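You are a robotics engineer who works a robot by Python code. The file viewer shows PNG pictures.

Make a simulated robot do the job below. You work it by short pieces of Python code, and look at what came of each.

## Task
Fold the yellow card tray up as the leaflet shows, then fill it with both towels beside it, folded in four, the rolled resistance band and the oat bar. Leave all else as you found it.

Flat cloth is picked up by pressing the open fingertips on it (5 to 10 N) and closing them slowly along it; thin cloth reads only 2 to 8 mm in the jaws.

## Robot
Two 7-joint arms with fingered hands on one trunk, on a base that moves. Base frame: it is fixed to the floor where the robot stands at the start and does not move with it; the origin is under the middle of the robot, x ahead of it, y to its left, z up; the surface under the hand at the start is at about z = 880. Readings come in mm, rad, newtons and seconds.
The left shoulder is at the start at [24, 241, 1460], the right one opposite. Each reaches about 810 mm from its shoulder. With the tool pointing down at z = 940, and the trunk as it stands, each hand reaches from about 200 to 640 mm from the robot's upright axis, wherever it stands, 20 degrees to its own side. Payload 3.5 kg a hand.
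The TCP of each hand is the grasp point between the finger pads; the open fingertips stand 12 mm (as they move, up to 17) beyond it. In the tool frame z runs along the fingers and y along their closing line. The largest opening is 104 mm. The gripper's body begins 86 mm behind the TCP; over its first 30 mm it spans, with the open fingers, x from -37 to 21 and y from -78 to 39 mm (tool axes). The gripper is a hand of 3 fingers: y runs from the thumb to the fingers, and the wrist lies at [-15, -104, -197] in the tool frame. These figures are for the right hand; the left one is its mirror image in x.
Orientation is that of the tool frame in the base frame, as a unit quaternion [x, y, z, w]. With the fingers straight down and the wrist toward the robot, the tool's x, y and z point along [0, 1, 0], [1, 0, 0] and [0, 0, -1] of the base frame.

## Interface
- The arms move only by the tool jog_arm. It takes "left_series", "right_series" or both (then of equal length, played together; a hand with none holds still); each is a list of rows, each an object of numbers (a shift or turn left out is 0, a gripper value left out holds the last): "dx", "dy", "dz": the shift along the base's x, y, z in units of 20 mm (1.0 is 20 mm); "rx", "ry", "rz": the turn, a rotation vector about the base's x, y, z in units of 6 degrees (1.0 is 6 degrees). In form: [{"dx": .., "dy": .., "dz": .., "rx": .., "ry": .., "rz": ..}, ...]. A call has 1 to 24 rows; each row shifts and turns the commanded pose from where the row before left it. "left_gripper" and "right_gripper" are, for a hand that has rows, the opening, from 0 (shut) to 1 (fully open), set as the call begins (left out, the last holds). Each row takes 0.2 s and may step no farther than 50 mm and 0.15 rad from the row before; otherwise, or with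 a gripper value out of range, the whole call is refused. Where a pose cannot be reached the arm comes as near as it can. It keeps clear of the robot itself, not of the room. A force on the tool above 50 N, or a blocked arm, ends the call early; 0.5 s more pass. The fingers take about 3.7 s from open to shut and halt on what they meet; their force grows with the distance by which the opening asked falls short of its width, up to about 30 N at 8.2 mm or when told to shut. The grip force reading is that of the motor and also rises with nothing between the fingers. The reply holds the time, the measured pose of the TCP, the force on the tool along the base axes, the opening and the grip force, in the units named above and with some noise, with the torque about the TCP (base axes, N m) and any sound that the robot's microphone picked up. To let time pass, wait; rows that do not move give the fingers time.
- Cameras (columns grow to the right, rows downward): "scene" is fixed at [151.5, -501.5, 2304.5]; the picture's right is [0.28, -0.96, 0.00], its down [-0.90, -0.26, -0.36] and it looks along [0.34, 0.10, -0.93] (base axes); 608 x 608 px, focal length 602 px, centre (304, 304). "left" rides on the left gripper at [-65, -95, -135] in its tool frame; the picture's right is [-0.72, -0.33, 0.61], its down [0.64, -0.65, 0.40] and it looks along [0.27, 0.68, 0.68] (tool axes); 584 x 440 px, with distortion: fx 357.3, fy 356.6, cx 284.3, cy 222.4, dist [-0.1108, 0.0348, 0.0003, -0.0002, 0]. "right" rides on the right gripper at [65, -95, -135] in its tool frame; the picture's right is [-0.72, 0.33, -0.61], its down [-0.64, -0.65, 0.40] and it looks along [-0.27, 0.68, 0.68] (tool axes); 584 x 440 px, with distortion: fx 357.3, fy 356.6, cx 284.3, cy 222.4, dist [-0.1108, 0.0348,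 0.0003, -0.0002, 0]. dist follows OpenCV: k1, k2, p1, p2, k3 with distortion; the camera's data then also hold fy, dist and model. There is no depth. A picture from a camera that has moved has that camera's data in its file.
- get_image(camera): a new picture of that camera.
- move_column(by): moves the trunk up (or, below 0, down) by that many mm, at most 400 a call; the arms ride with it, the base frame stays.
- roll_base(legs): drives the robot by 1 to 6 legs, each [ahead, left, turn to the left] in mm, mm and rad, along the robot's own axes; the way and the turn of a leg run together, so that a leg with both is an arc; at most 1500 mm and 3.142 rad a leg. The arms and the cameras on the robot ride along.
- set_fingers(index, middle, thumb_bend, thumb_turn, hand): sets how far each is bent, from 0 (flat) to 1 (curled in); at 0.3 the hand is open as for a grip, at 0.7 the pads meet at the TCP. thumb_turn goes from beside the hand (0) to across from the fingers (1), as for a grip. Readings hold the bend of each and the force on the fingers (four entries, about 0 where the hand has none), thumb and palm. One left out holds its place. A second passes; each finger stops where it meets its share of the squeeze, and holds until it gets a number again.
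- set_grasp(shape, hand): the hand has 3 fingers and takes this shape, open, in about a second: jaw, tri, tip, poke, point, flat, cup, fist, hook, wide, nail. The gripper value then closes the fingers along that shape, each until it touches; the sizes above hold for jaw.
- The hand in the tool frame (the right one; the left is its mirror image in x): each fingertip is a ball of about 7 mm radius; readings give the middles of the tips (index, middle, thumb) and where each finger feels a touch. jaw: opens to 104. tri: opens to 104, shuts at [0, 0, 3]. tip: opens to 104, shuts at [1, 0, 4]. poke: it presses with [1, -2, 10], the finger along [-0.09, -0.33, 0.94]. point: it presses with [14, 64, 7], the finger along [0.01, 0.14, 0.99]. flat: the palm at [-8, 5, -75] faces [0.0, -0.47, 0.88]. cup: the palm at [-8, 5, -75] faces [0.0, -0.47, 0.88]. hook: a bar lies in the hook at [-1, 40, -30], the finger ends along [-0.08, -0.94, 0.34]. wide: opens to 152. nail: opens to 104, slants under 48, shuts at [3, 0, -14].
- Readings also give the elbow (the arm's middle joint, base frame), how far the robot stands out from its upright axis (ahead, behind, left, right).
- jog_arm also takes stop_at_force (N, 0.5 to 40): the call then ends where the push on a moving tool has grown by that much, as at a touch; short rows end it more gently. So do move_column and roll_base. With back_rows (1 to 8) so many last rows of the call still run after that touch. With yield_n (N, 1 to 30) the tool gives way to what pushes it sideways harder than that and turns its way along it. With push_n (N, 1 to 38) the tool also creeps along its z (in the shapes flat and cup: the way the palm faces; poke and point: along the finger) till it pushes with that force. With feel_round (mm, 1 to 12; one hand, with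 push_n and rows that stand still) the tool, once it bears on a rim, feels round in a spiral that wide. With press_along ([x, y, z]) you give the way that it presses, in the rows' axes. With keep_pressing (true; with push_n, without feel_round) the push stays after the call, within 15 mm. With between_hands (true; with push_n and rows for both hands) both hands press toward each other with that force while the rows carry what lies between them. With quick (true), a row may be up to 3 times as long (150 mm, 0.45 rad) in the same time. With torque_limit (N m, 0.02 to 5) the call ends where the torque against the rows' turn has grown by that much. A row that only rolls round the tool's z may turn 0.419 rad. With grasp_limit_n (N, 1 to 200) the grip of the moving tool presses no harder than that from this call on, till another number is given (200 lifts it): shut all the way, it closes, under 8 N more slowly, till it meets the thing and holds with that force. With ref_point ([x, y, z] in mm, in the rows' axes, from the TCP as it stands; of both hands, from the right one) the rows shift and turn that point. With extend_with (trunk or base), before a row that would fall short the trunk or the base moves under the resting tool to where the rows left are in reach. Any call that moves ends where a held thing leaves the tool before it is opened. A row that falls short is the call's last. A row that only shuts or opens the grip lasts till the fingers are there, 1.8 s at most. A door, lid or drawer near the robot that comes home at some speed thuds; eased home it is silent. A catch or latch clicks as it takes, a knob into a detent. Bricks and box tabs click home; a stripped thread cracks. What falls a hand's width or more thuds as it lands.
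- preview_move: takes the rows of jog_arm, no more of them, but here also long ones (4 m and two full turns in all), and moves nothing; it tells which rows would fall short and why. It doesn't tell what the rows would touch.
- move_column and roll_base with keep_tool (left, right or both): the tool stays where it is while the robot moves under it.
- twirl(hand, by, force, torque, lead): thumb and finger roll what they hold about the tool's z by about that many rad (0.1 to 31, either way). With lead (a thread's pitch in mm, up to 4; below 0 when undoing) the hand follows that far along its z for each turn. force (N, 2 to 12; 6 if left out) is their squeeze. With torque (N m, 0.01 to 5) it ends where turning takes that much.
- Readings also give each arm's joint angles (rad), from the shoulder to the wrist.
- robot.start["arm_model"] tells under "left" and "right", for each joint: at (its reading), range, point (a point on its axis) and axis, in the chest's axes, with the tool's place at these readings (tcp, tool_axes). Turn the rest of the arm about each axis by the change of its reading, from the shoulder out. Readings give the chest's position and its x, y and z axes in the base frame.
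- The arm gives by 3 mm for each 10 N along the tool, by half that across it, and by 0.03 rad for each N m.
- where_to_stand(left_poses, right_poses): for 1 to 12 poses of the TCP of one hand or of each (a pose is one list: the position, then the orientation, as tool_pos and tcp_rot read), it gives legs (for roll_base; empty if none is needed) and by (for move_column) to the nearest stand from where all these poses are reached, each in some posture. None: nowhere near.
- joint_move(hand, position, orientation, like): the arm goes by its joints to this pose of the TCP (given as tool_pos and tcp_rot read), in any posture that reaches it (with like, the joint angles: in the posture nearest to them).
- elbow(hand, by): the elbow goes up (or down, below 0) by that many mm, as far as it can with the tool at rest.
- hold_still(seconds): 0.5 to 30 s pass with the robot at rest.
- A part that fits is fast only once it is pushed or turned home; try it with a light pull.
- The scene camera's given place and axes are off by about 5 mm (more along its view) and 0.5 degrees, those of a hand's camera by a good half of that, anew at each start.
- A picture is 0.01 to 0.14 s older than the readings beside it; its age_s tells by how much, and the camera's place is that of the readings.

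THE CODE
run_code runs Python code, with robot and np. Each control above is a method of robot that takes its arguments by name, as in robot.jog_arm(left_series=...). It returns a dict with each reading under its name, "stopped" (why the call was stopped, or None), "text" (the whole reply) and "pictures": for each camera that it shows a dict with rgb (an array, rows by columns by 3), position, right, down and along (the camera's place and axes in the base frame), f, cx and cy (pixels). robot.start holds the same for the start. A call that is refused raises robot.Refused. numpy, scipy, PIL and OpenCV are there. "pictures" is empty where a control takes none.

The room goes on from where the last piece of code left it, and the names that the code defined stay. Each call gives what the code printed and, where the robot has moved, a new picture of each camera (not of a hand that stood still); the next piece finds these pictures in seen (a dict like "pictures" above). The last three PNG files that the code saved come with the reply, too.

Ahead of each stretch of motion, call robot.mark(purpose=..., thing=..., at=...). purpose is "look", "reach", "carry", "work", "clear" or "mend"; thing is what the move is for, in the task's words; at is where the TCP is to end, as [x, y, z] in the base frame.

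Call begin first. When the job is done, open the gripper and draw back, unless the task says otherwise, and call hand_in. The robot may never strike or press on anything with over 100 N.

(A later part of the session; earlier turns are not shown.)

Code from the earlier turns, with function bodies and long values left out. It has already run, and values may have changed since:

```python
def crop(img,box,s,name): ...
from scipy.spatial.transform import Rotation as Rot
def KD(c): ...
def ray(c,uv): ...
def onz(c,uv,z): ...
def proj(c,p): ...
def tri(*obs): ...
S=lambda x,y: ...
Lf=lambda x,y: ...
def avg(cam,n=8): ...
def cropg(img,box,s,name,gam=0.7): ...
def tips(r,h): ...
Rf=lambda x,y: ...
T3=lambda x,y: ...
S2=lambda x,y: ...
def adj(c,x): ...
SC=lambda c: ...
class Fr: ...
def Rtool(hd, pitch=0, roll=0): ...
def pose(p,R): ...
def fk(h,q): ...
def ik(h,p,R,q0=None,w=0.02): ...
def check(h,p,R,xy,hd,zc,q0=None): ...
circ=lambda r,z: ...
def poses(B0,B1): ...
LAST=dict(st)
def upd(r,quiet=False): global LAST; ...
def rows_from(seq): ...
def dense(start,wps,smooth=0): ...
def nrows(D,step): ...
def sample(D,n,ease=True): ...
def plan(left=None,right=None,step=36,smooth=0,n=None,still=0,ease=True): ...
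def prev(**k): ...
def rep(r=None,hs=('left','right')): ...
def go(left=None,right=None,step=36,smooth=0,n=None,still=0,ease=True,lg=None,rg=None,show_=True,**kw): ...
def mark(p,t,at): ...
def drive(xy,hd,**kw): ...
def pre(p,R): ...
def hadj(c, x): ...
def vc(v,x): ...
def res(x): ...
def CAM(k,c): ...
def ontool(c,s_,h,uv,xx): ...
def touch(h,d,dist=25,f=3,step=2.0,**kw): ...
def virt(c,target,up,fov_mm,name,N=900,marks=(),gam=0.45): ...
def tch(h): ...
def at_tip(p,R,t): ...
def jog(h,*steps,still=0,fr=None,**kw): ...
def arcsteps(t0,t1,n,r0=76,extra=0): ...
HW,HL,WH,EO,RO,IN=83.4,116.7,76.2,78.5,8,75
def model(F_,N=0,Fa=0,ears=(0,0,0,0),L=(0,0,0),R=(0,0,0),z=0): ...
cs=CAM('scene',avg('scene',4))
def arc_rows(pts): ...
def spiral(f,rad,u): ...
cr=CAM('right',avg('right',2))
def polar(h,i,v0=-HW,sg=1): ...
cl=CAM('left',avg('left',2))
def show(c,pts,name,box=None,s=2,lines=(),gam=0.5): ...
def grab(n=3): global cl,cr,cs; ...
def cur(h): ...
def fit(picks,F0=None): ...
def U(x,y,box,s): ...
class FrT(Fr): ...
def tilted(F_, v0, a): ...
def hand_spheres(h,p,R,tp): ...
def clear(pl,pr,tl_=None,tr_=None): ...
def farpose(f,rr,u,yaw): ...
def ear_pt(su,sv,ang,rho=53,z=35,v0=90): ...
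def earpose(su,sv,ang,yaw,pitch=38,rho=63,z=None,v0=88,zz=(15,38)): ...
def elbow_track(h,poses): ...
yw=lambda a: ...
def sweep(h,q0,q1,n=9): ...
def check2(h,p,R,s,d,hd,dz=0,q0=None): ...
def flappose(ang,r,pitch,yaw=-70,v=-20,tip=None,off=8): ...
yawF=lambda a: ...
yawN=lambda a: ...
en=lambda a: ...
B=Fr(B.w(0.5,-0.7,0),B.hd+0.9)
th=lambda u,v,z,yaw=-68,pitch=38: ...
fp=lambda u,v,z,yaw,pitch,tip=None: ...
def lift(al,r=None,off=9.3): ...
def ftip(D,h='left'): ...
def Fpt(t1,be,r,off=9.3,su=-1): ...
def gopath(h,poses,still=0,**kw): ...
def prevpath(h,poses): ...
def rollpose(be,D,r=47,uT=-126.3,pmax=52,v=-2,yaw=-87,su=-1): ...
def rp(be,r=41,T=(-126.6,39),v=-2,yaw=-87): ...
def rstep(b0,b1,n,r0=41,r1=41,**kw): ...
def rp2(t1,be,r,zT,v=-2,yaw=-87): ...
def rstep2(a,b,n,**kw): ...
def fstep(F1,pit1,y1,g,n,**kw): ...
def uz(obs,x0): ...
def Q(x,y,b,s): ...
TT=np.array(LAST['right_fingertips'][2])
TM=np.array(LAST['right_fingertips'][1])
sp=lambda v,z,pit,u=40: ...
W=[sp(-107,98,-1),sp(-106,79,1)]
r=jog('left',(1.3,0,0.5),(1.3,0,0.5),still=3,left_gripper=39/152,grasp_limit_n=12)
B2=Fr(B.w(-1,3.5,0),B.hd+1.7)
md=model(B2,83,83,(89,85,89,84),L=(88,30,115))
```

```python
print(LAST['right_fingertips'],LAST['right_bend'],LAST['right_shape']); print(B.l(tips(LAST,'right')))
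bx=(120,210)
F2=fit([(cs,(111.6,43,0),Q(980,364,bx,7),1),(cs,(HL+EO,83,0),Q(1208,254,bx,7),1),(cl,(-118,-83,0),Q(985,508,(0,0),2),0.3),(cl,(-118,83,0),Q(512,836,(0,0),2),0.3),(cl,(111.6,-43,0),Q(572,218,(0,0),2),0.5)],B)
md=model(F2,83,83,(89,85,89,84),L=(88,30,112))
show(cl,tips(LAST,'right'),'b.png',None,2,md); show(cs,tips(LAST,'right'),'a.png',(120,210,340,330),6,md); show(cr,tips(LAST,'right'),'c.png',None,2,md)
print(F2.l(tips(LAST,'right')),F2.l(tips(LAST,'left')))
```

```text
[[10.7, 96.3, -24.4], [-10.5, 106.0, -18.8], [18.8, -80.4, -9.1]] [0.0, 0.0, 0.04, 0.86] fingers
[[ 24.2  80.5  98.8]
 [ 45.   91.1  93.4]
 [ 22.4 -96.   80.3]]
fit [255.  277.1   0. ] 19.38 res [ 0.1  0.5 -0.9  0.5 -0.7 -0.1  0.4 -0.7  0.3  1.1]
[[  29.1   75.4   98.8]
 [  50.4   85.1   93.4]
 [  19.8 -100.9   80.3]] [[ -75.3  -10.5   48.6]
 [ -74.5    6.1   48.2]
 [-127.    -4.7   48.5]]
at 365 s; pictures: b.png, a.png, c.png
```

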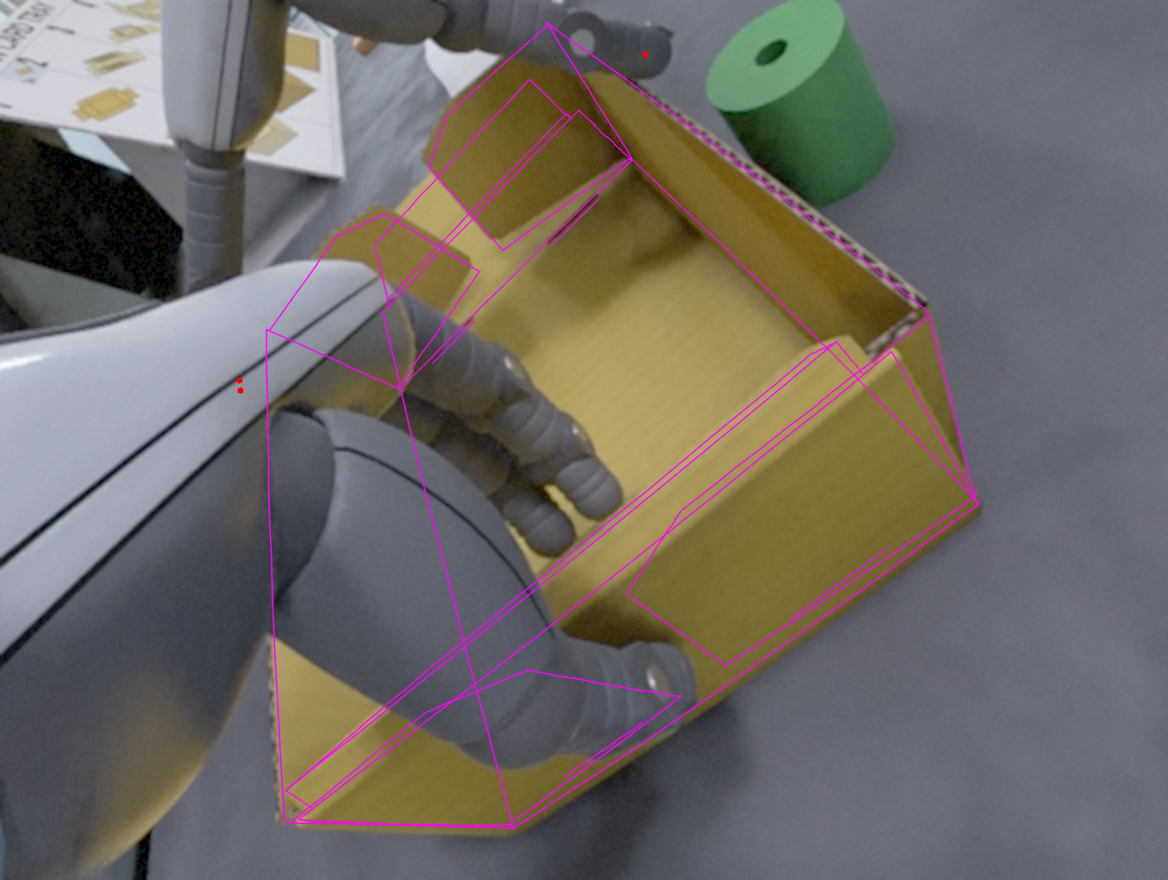

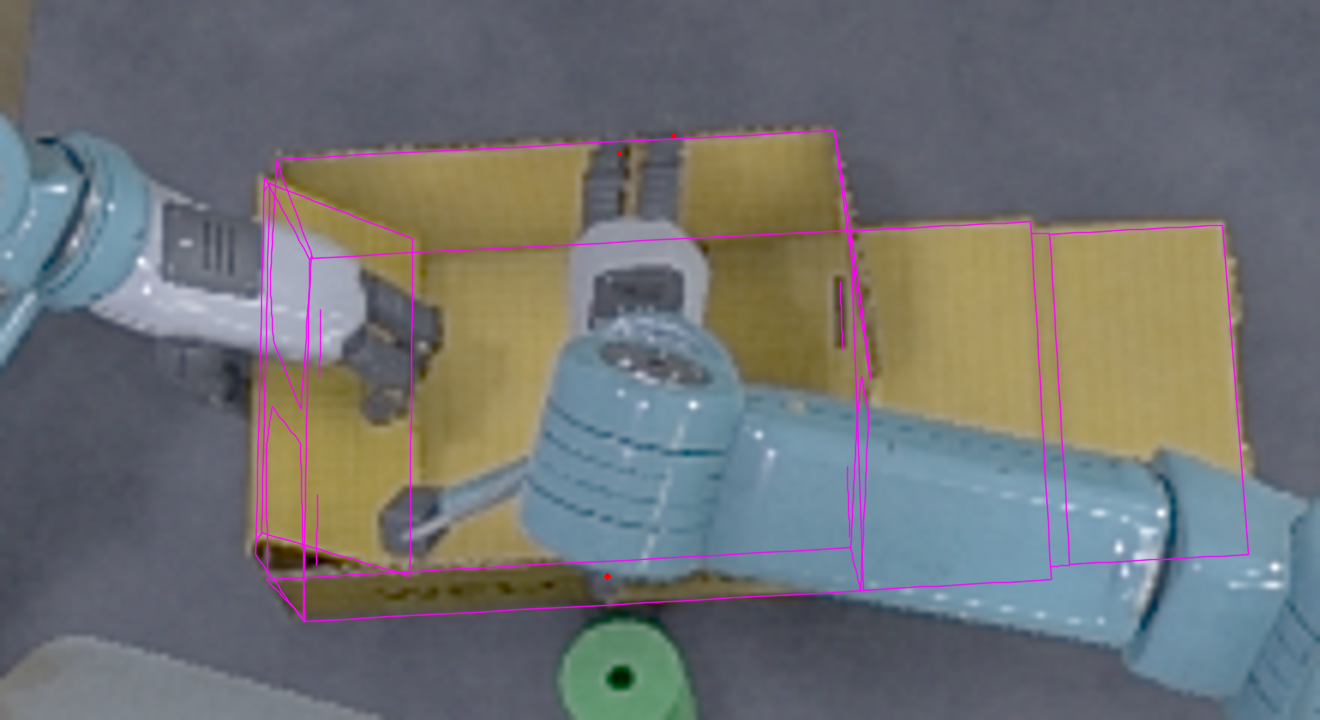

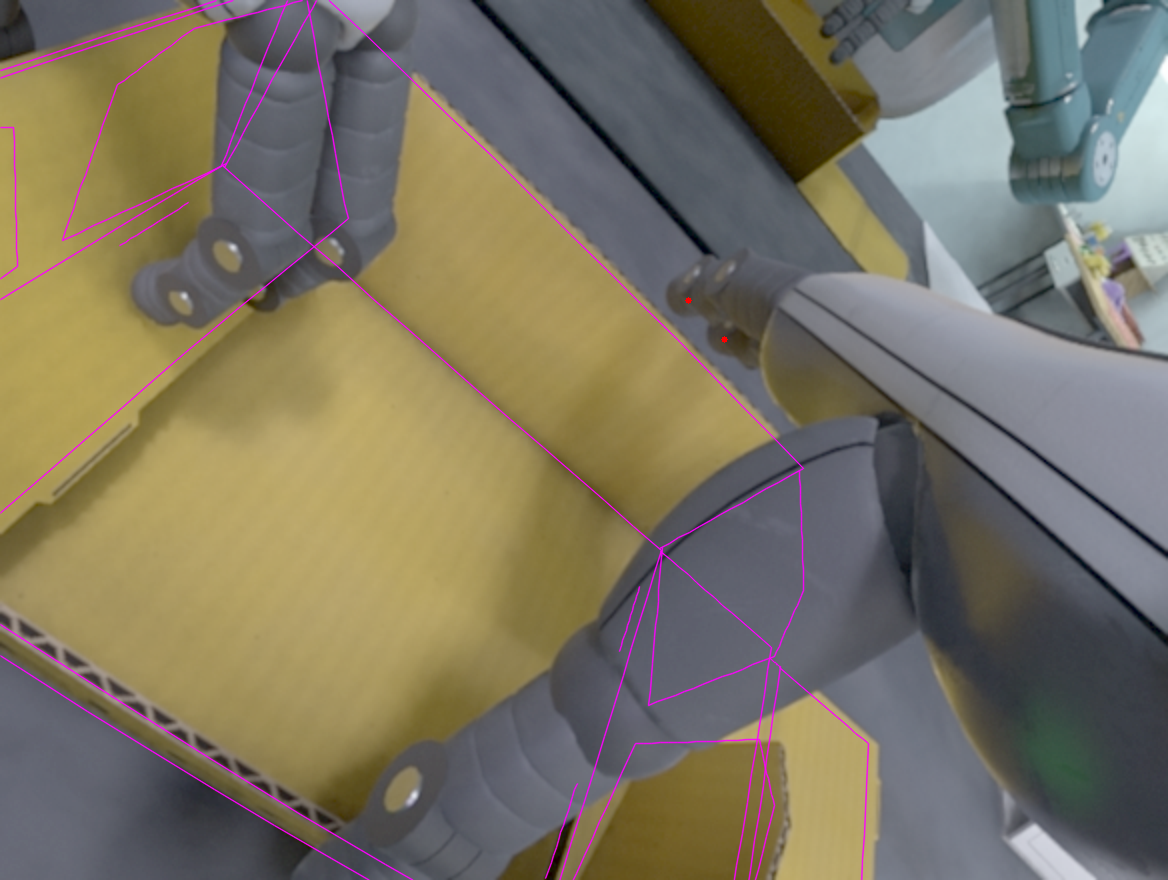

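```python
B=F2; FRM=B
TT=np.array(LAST['right_fingertips'][2]); TM=np.array(LAST['right_fingertips'][1]); TC=(TT+TM)/2
def span(z,u=30,v=0):
    R=Rtool(B.hd,0); d=R@(TM-TT); d/=np.linalg.norm(d); ax=np.cross(d,B.v); R=Rot.from_rotvec(ax/np.linalg.norm(ax)*np.arcsin(np.linalg.norm(ax))).as_matrix()@R
    return at_tip(B.w(u,v,z),R,TC)
w=span(83); print(B.l(w[0]+np.array(LAST['right_fingertips'])@w[1].T), clear(cur('left'),w))
p,R=cur('right')
r=go(right=[(p+[0,0,5],R),span(89)],smooth=2,n=3); tch('right')
r=go(right=[span(77)],n=6,ease=False,stop_at_force=3); tch('right')
grab(4); md=model(B,83,83,(89,85,89,84),L=(88,30,112))
show(cl,tips(LAST,'right'),'b.png',None,2,md); show(cs,tips(LAST,'right'),'a.png',(120,210,340,330),6,md); show(cr,tips(LAST,'right'),'c.png',None,2,md)
```

```text
[[ 10.5  81.9  89.2]
 [ 30.   94.5  83. ]
 [ 30.  -94.5  83. ]] (np.float64(75.7), 9, 7)
  > right joints allow a turn about the tool's z of: [2.094, -3.665]
right t 366.2 pos [ 36.3 -12.1  76. ] F [-0.6 -0.9  0.1] gap 161.6 grip 0.1 ff [0.1, 0.0, 0.0, 0.0, 0.1, 0.1] elb [586.7 121.3 188. ]
[] [[10.7, 96.3, -24.4], [-10.5, 106.0, -18.8], [18.8, -80.4, -9.1]] 
[[ 10.9  82.5  95.7]
 [ 30.4  95.1  89.4]
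 [ 30.2 -93.8  89.3]]
STOP stopped in row 5 (right hand): the force on the tool changed by as much as was asked; the commanded pose now lies on the row's line, as far along as the tool got
  > right joints allow a turn about the tool's z of: [2.094, -3.665]
  > stopped in row 5 (right hand): the force on the tool changed by as much as was asked; the commanded pose now lies on the row's line, as far along as the tool got
right t 367.8 pos [ 35.4 -13.2  69.9] F [-1.7 -1.1  3.8] gap 160.2 grip 1.7 ff [0.0, 0.0, 0.0, 0.0, 3.5, 0.0] elb [586.4 120.3 185. ]
['right_touch: [-, -, [16.1, -76.9, -2.1]]'] [[10.7, 96.3, -24.4], [-11.5, 106.9, -20.7], [16.3, -78.0, -8.4]] 
[[  9.9  81.5  88.8]
 [ 30.2  95.2  84.3]
 [ 31.3 -92.2  82.9]]
at 368 s; pictures: scene, right, b.png, a.png, c.png
```

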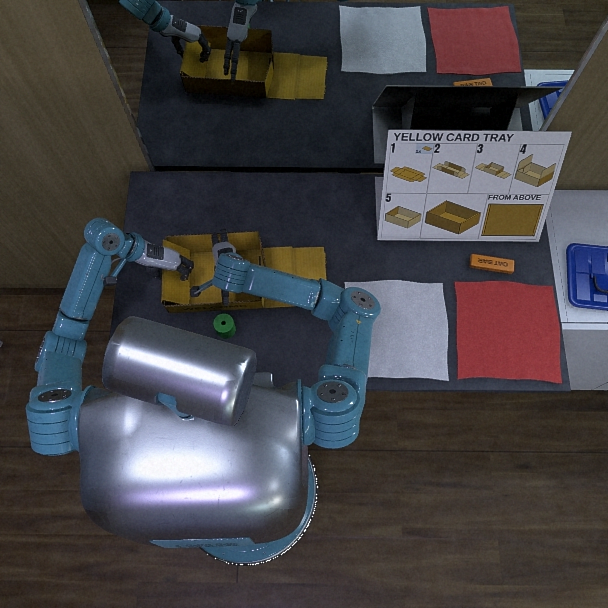

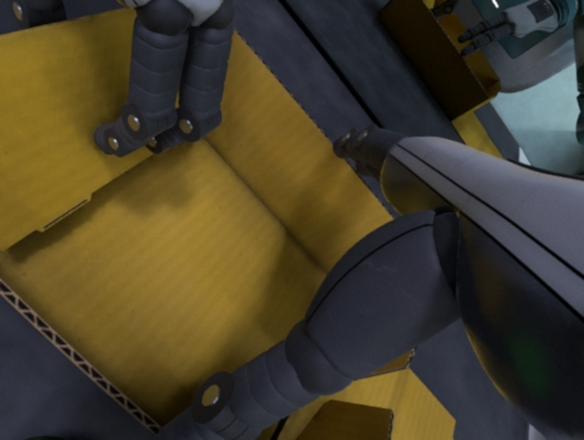

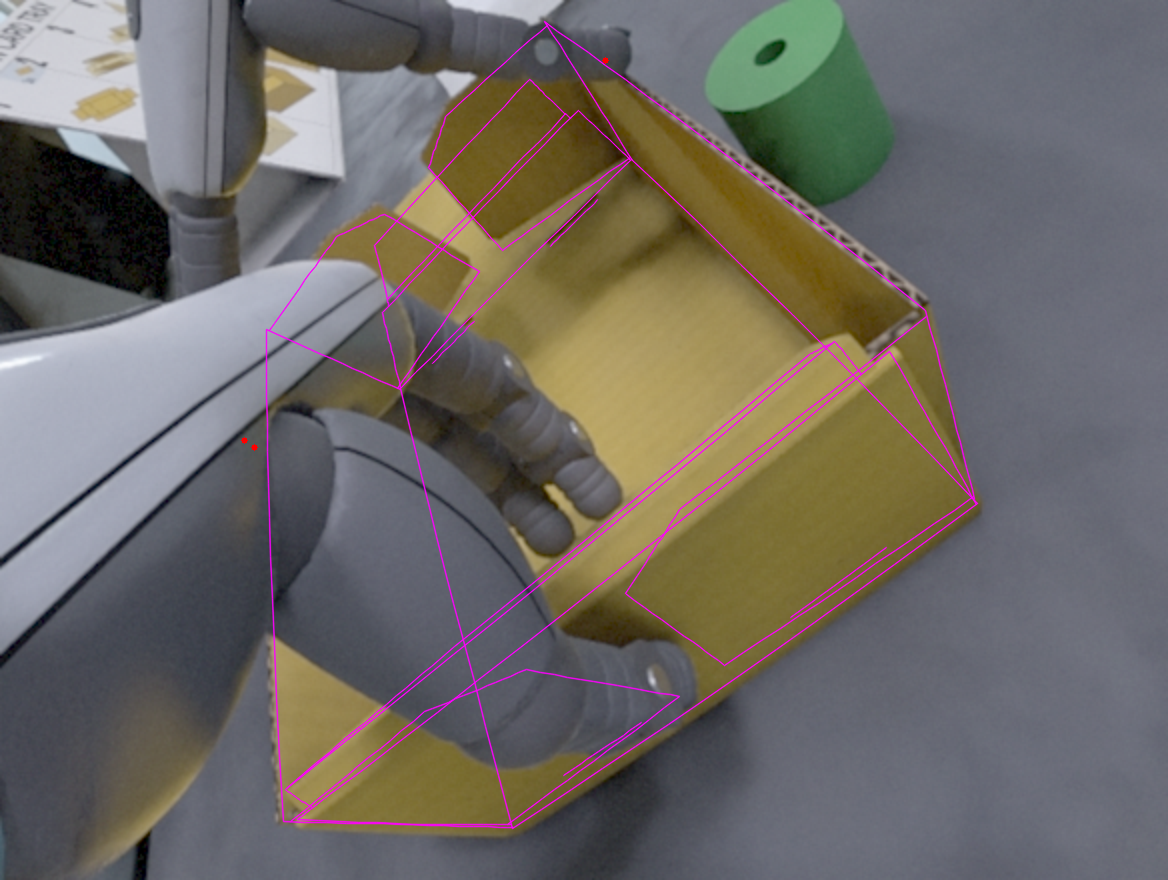

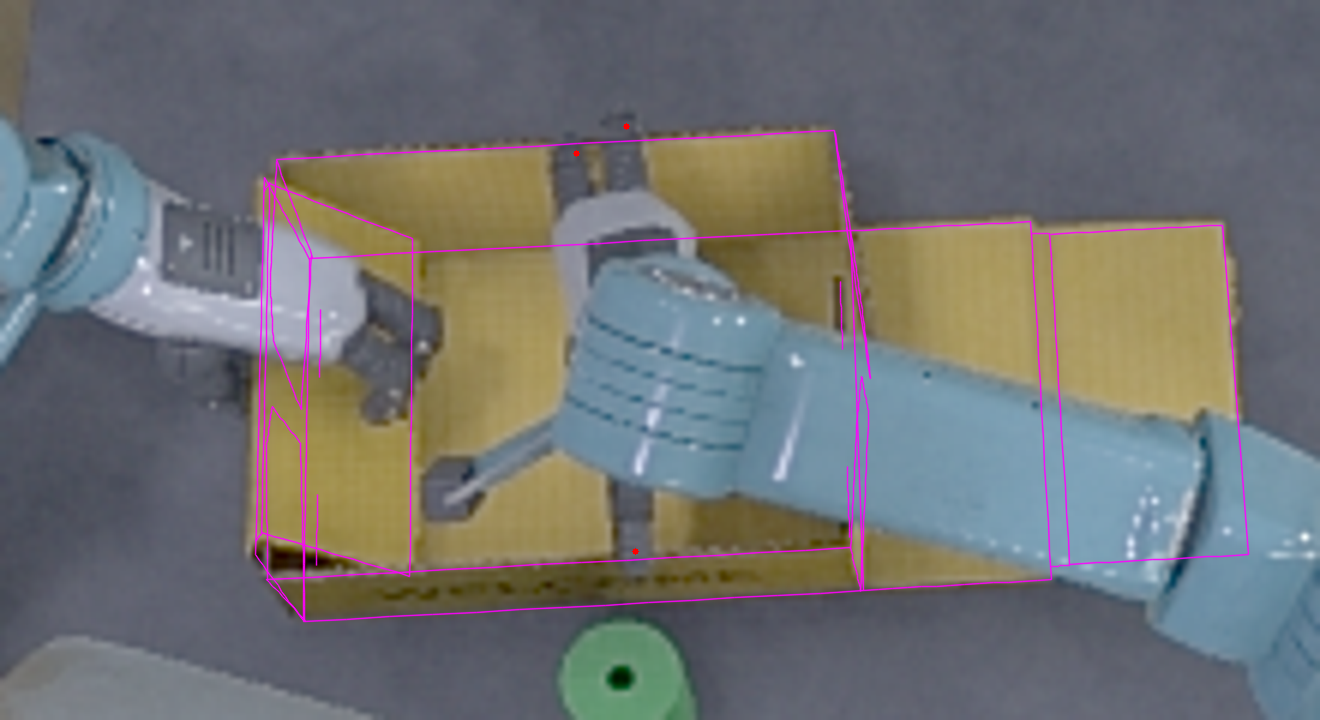

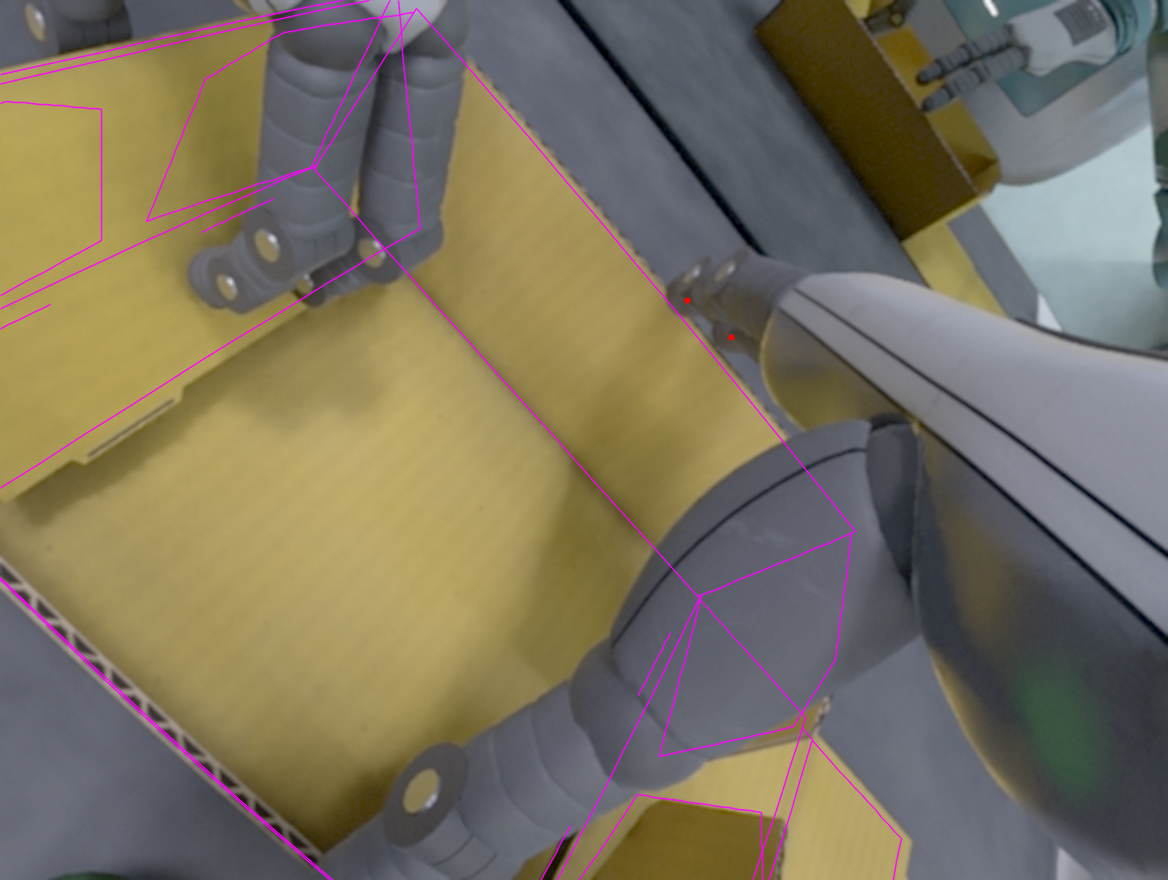

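```python
r=jog('right',(0,2.5,0),(0,2.5,0),(0,2,0),(0,1.5,0),still=1); rep(r,['left'])
grab(4); md=model(B,89,83,(89,85,89,84),L=(88,30,112))
show(cl,tips(LAST,'right'),'b.png',None,2,md); show(cs,tips(LAST,'right'),'a.png',(120,210,340,330),6,md); show(cr,tips(LAST,'right'),'c.png',None,2,md)
```

```text
> right joints allow a turn about the tool's z of: [2.269, -2.967]
right t 369.3 pos [36.  -4.3 70.6] F [ 1.  -1.   4.5] gap 160.2 grip 2.2 ff [0.0, 0.1, 0.1, 0.1, 4.0, 0.0] elb [584.7 121.8 188. ]
['right_touch: [-, -, [19.0, -78.5, -2.0]]'] [[10.7, 96.3, -24.4], [-10.2, 106.3, -20.3], [18.8, -77.5, -8.0]] 
[[ 10.5  90.4  89.5]
 [ 29.6 103.3  84.6]
 [ 29.3 -83.2  83.2]]
  > right joints allow a turn about the tool's z of: [2.269, -2.967]
left t 369.3 pos [-101.5   -4.8   51.9] F [-0.9  0.3  1.2] gap 39.2 grip 0.0 ff [0.7, 0.4, 0.0, 0.0, 1.8, 0.0] elb [-57.2  41.7 134. ]
at 369 s; pictures: scene, right, b.png, a.png, c.png
```

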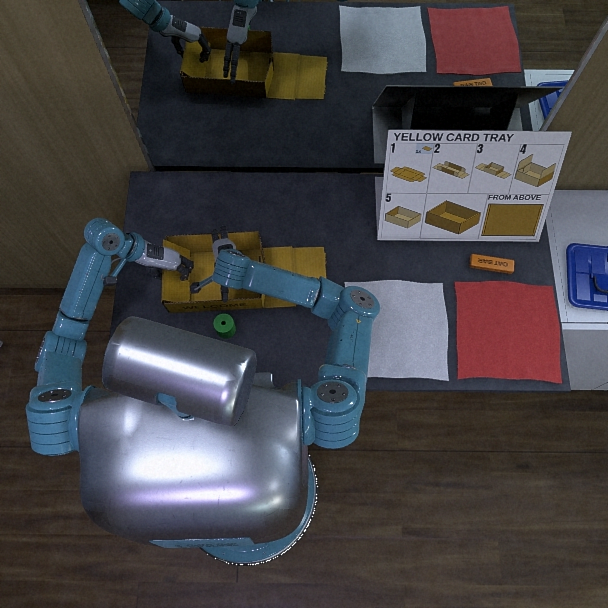

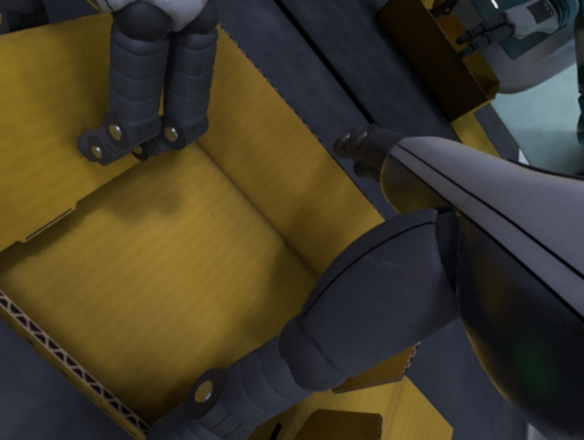

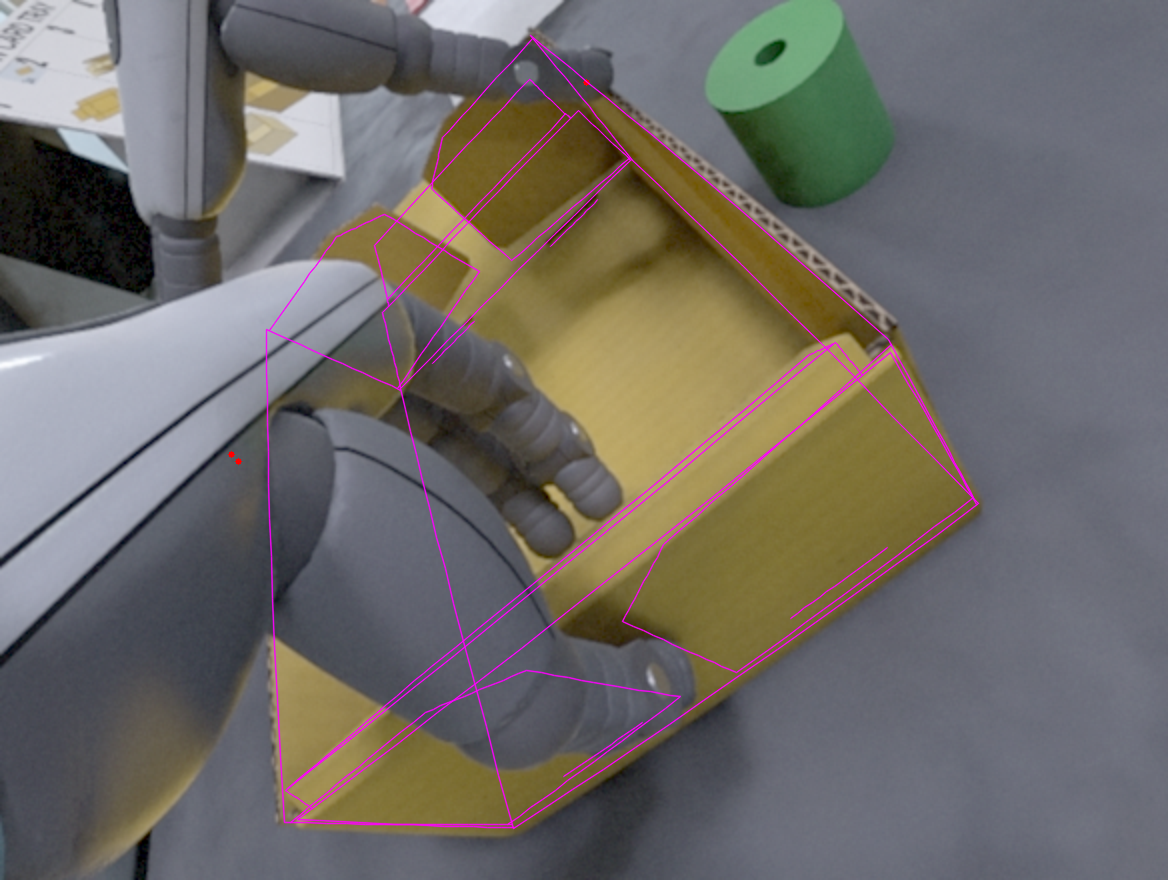

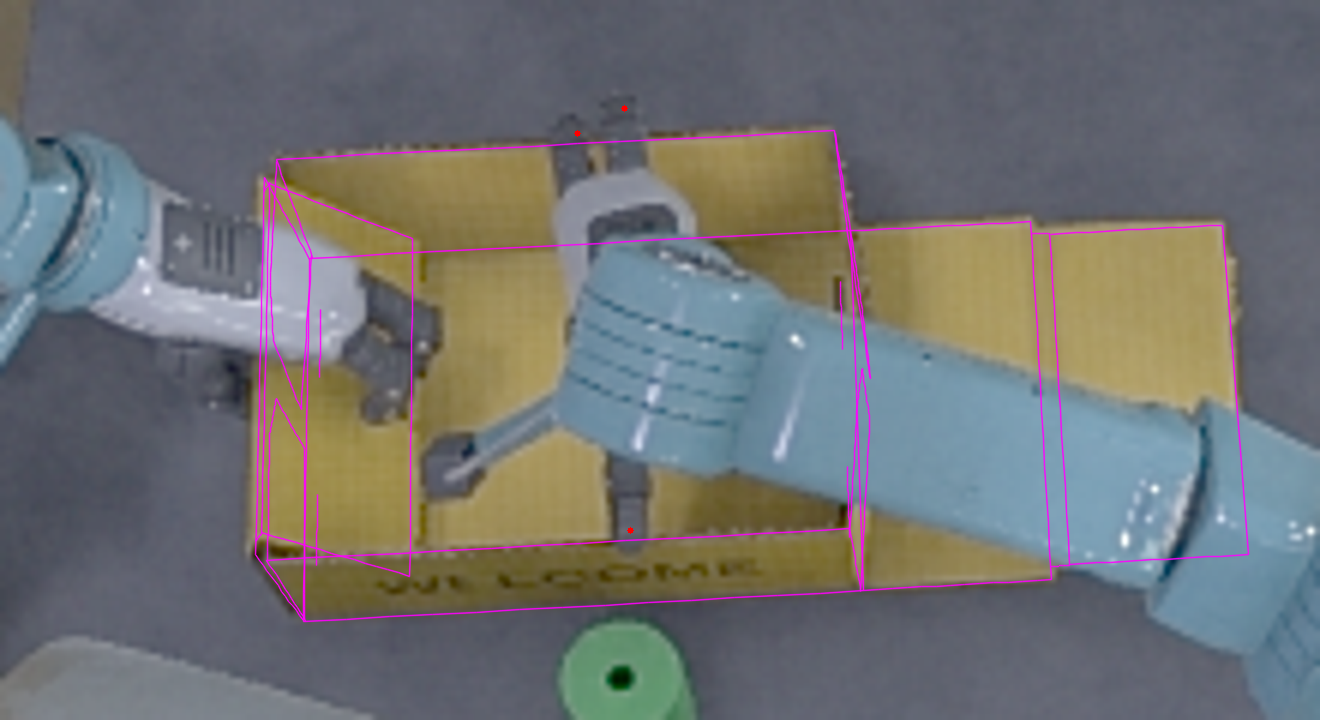

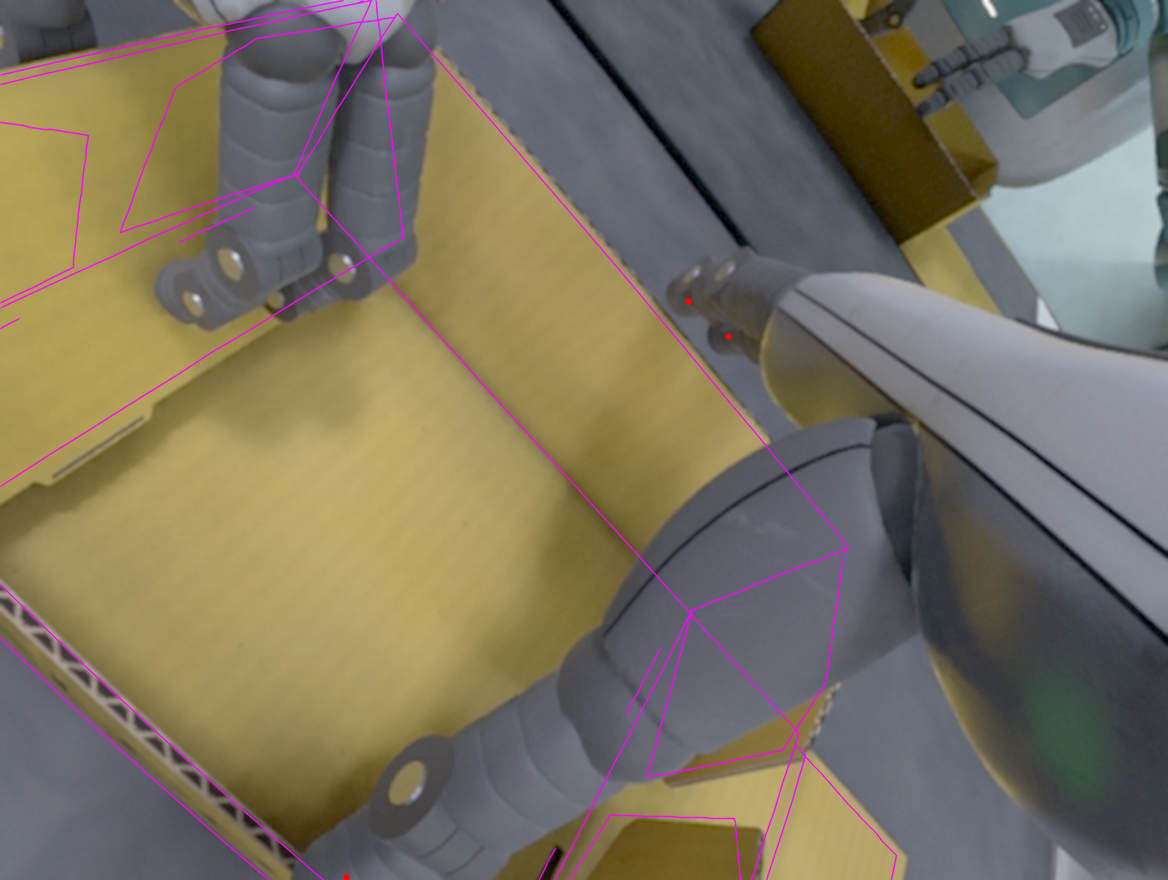

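```python
r=upd(robot.set_fingers(middle=0.10,hand='right')); rep(r); tch('right'); print(LAST['right_bend'])
grab(4); md=model(B,89,89,(89,85,89,84),L=(88,30,112))
show(cl,tips(LAST,'right'),'b.png',None,2,md); show(cs,tips(LAST,'right'),'a.png',(120,210,340,330),6,md); show(cr,tips(LAST,'right'),'c.png',None,2,md)
```

```text
left t 370.6 pos [-101.6   -4.8   51.9] F [-0.9 -0.3  1.5] gap 38.1 grip 0.1 ff [0.5, 0.9, 0.1, 0.1, 1.8, 0.1] elb [-57.2  41.7 134. ]
right t 370.6 pos [36.2 -4.5 68.7] F [0.1 0.2 0.8] gap 161.6 grip 0.0 ff [0.0, 0.0, 0.1, 0.0, 0.0, 0.0] elb [585.4 120.6 187. ]
[] [[10.7, 96.3, -24.4], [-9.1, 96.3, -10.6], [28.3, -79.6, -10.2]] 
[[ 10.4  90.1  88. ]
 [ 30.   92.4  74.1]
 [ 20.7 -86.9  83.2]]
[0.0, 0.07, 0.03, 0.79]
at 371 s; pictures: scene, b.png, a.png, c.png
```

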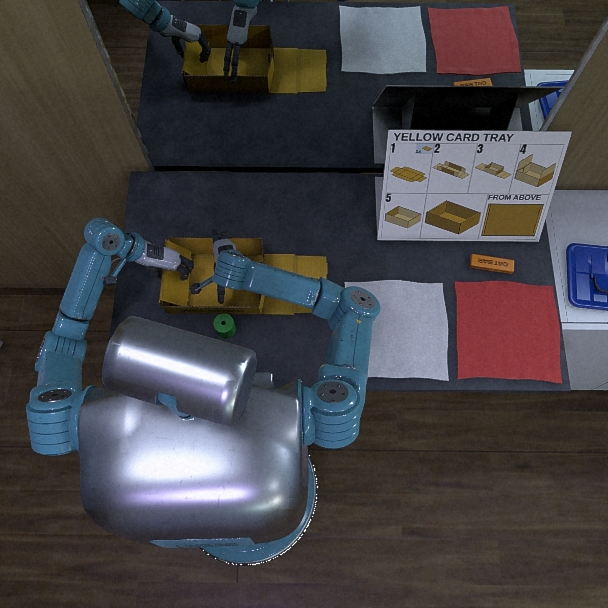

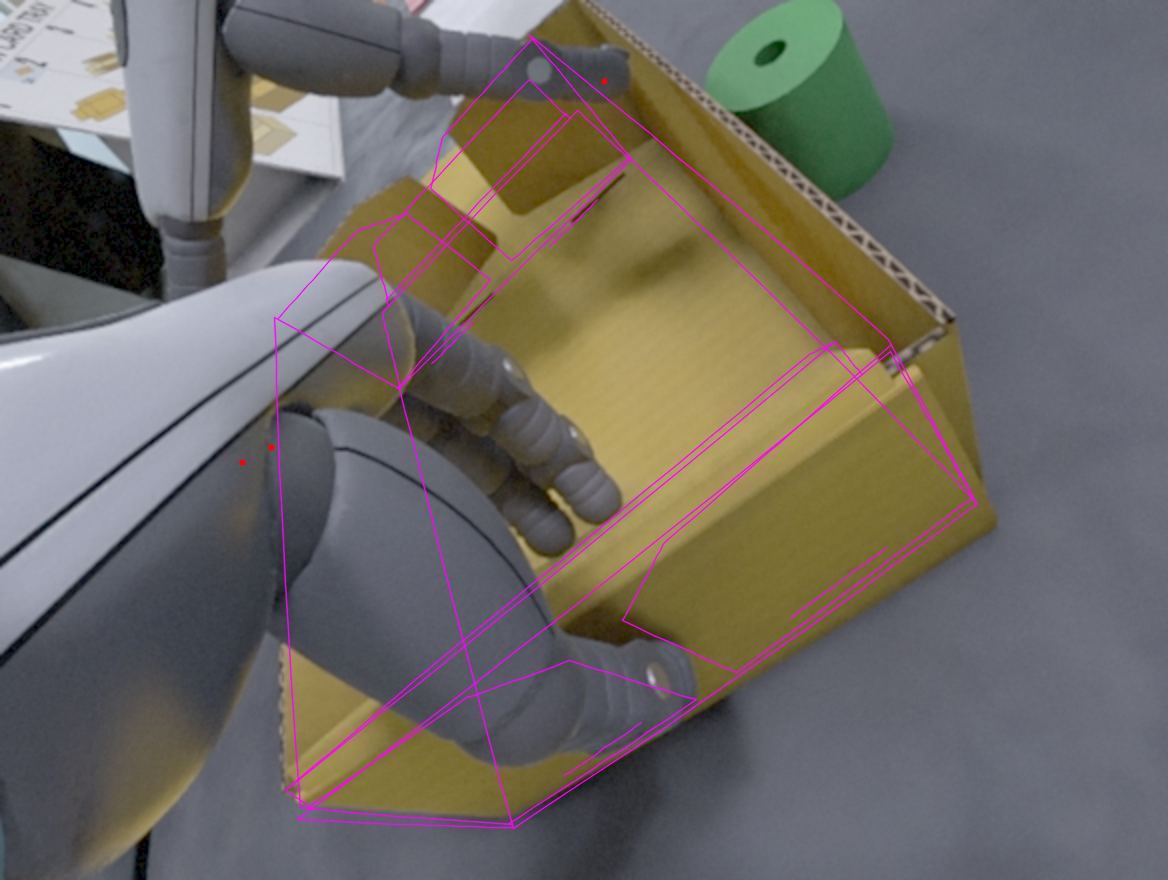

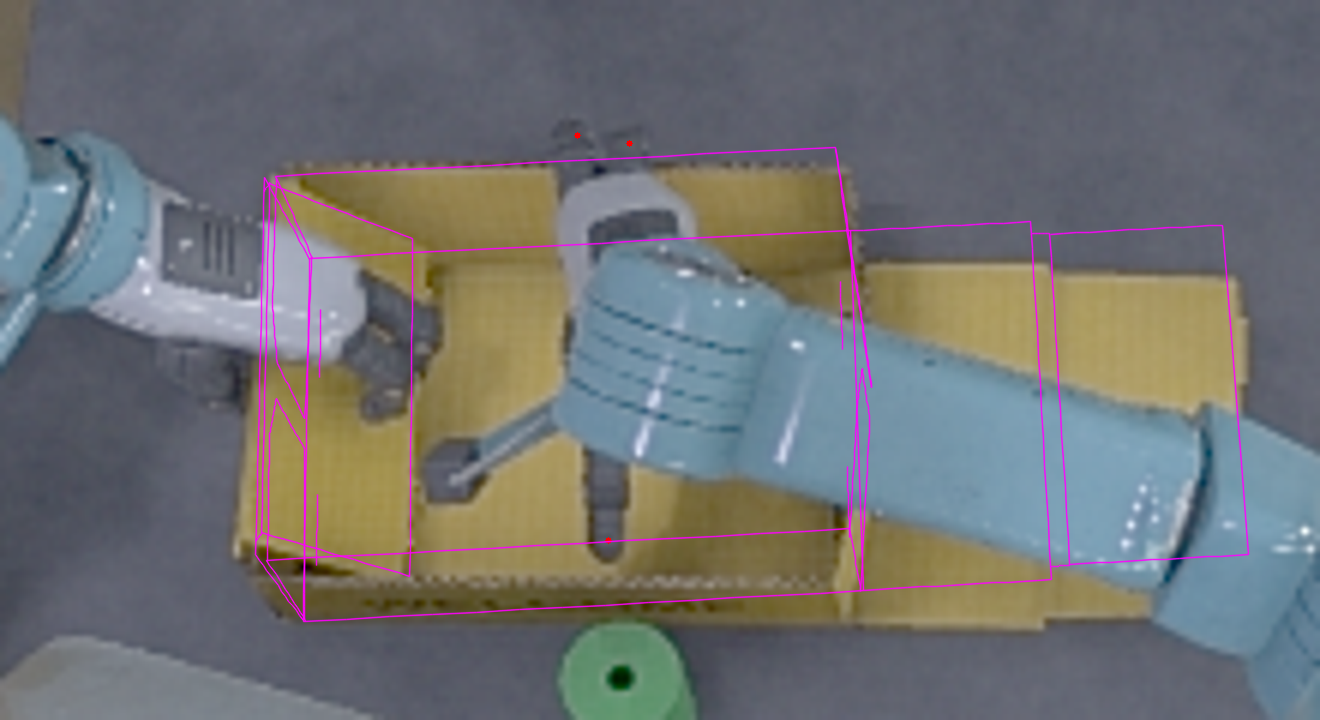

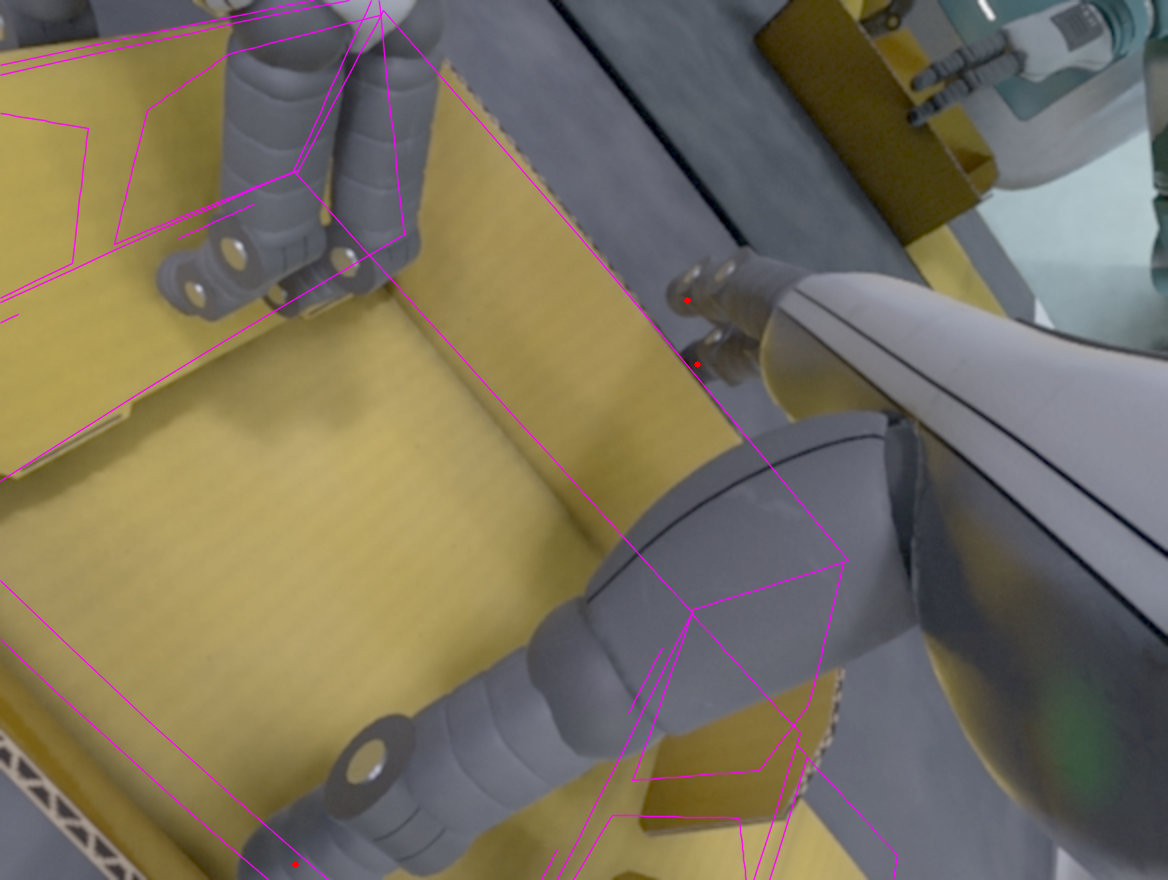

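```python
mark('mend','both long walls of the yellow tray',B.w(36,-12,70))
r=upd(robot.set_fingers(middle=0.0,hand='right')); tch('right'); print(LAST['right_bend'])
bx=(120,210)
F2=fit([(cs,(HL+EO,83,0),Q(1050,266,bx,6),1),(cs,(HL+EO,-83,0),Q(1045,629,bx,6),1),(cl,(-118,-83,0),Q(997,525,(0,0),2),0.3),(cl,(111.6,-43,0),Q(598,198,(0,0),2),0.5),(cl,(111.6,43,0),Q(476,311,(0,0),2),0.5)],B)
grab(5); rep(upd(robot.hold_still(seconds=0.5)))
md=model(F2,81,82,(89,85,89,84),L=(88,30,112))
show(cl,tips(LAST,'right'),'b.png',None,2,md); show(cs,tips(LAST,'right'),'a.png',(120,210,340,330),6,md); show(cr,tips(LAST,'right'),'c.png',None,2,md)
print(LAST['right_fingertips'],F2.l(tips(LAST,'right')),F2.l(tips(LAST,'left')))
```

```text
[] [[10.7, 96.3, -24.4], [-10.9, 106.1, -19.0], [29.3, -78.1, -9.5]] 
[[ 10.4  90.5  88.6]
 [ 30.2 103.3  82.5]
 [ 19.4 -85.2  83. ]]
[0.0, 0.0, 0.03, 0.78]
fit [256.8 267.9   0. ] 15.19 res [-0.3  0.6 -0.7  0.5 -0.7 -0.9  0.5  0.2 -0.7  0.8]
left t 372.0 pos [-101.5   -4.7   51.7] F [-0.7 -0.3  1. ] gap 39.2 grip 0.0 ff [0.1, 1.4, 0.1, 0.0, 1.4, 0.1] elb [-57.2  41.7 134. ]
right t 372.0 pos [36.2 -4.  69.1] F [ 0.1 -0.   0.4] gap 161.0 grip 0.0 ff [0.0, 0.2, 0.1, 0.1, 0.0, 0.1] elb [585.7 121.6 187. ]
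[[10.7, 96.3, -24.4], [-10.9, 106.1, -19.0], [29.3, -78.1, -9.5]] [[  1.9 100.2  88.5]
 [ 20.7 114.4  82.4]
 [ 23.7 -74.3  82.9]] [[ -77.9   -8.5   49.7]
 [ -77.9   10.    47.2]
 [-128.9   -4.7   49.3]]
at 372 s; pictures: scene, b.png, a.png, c.png
```

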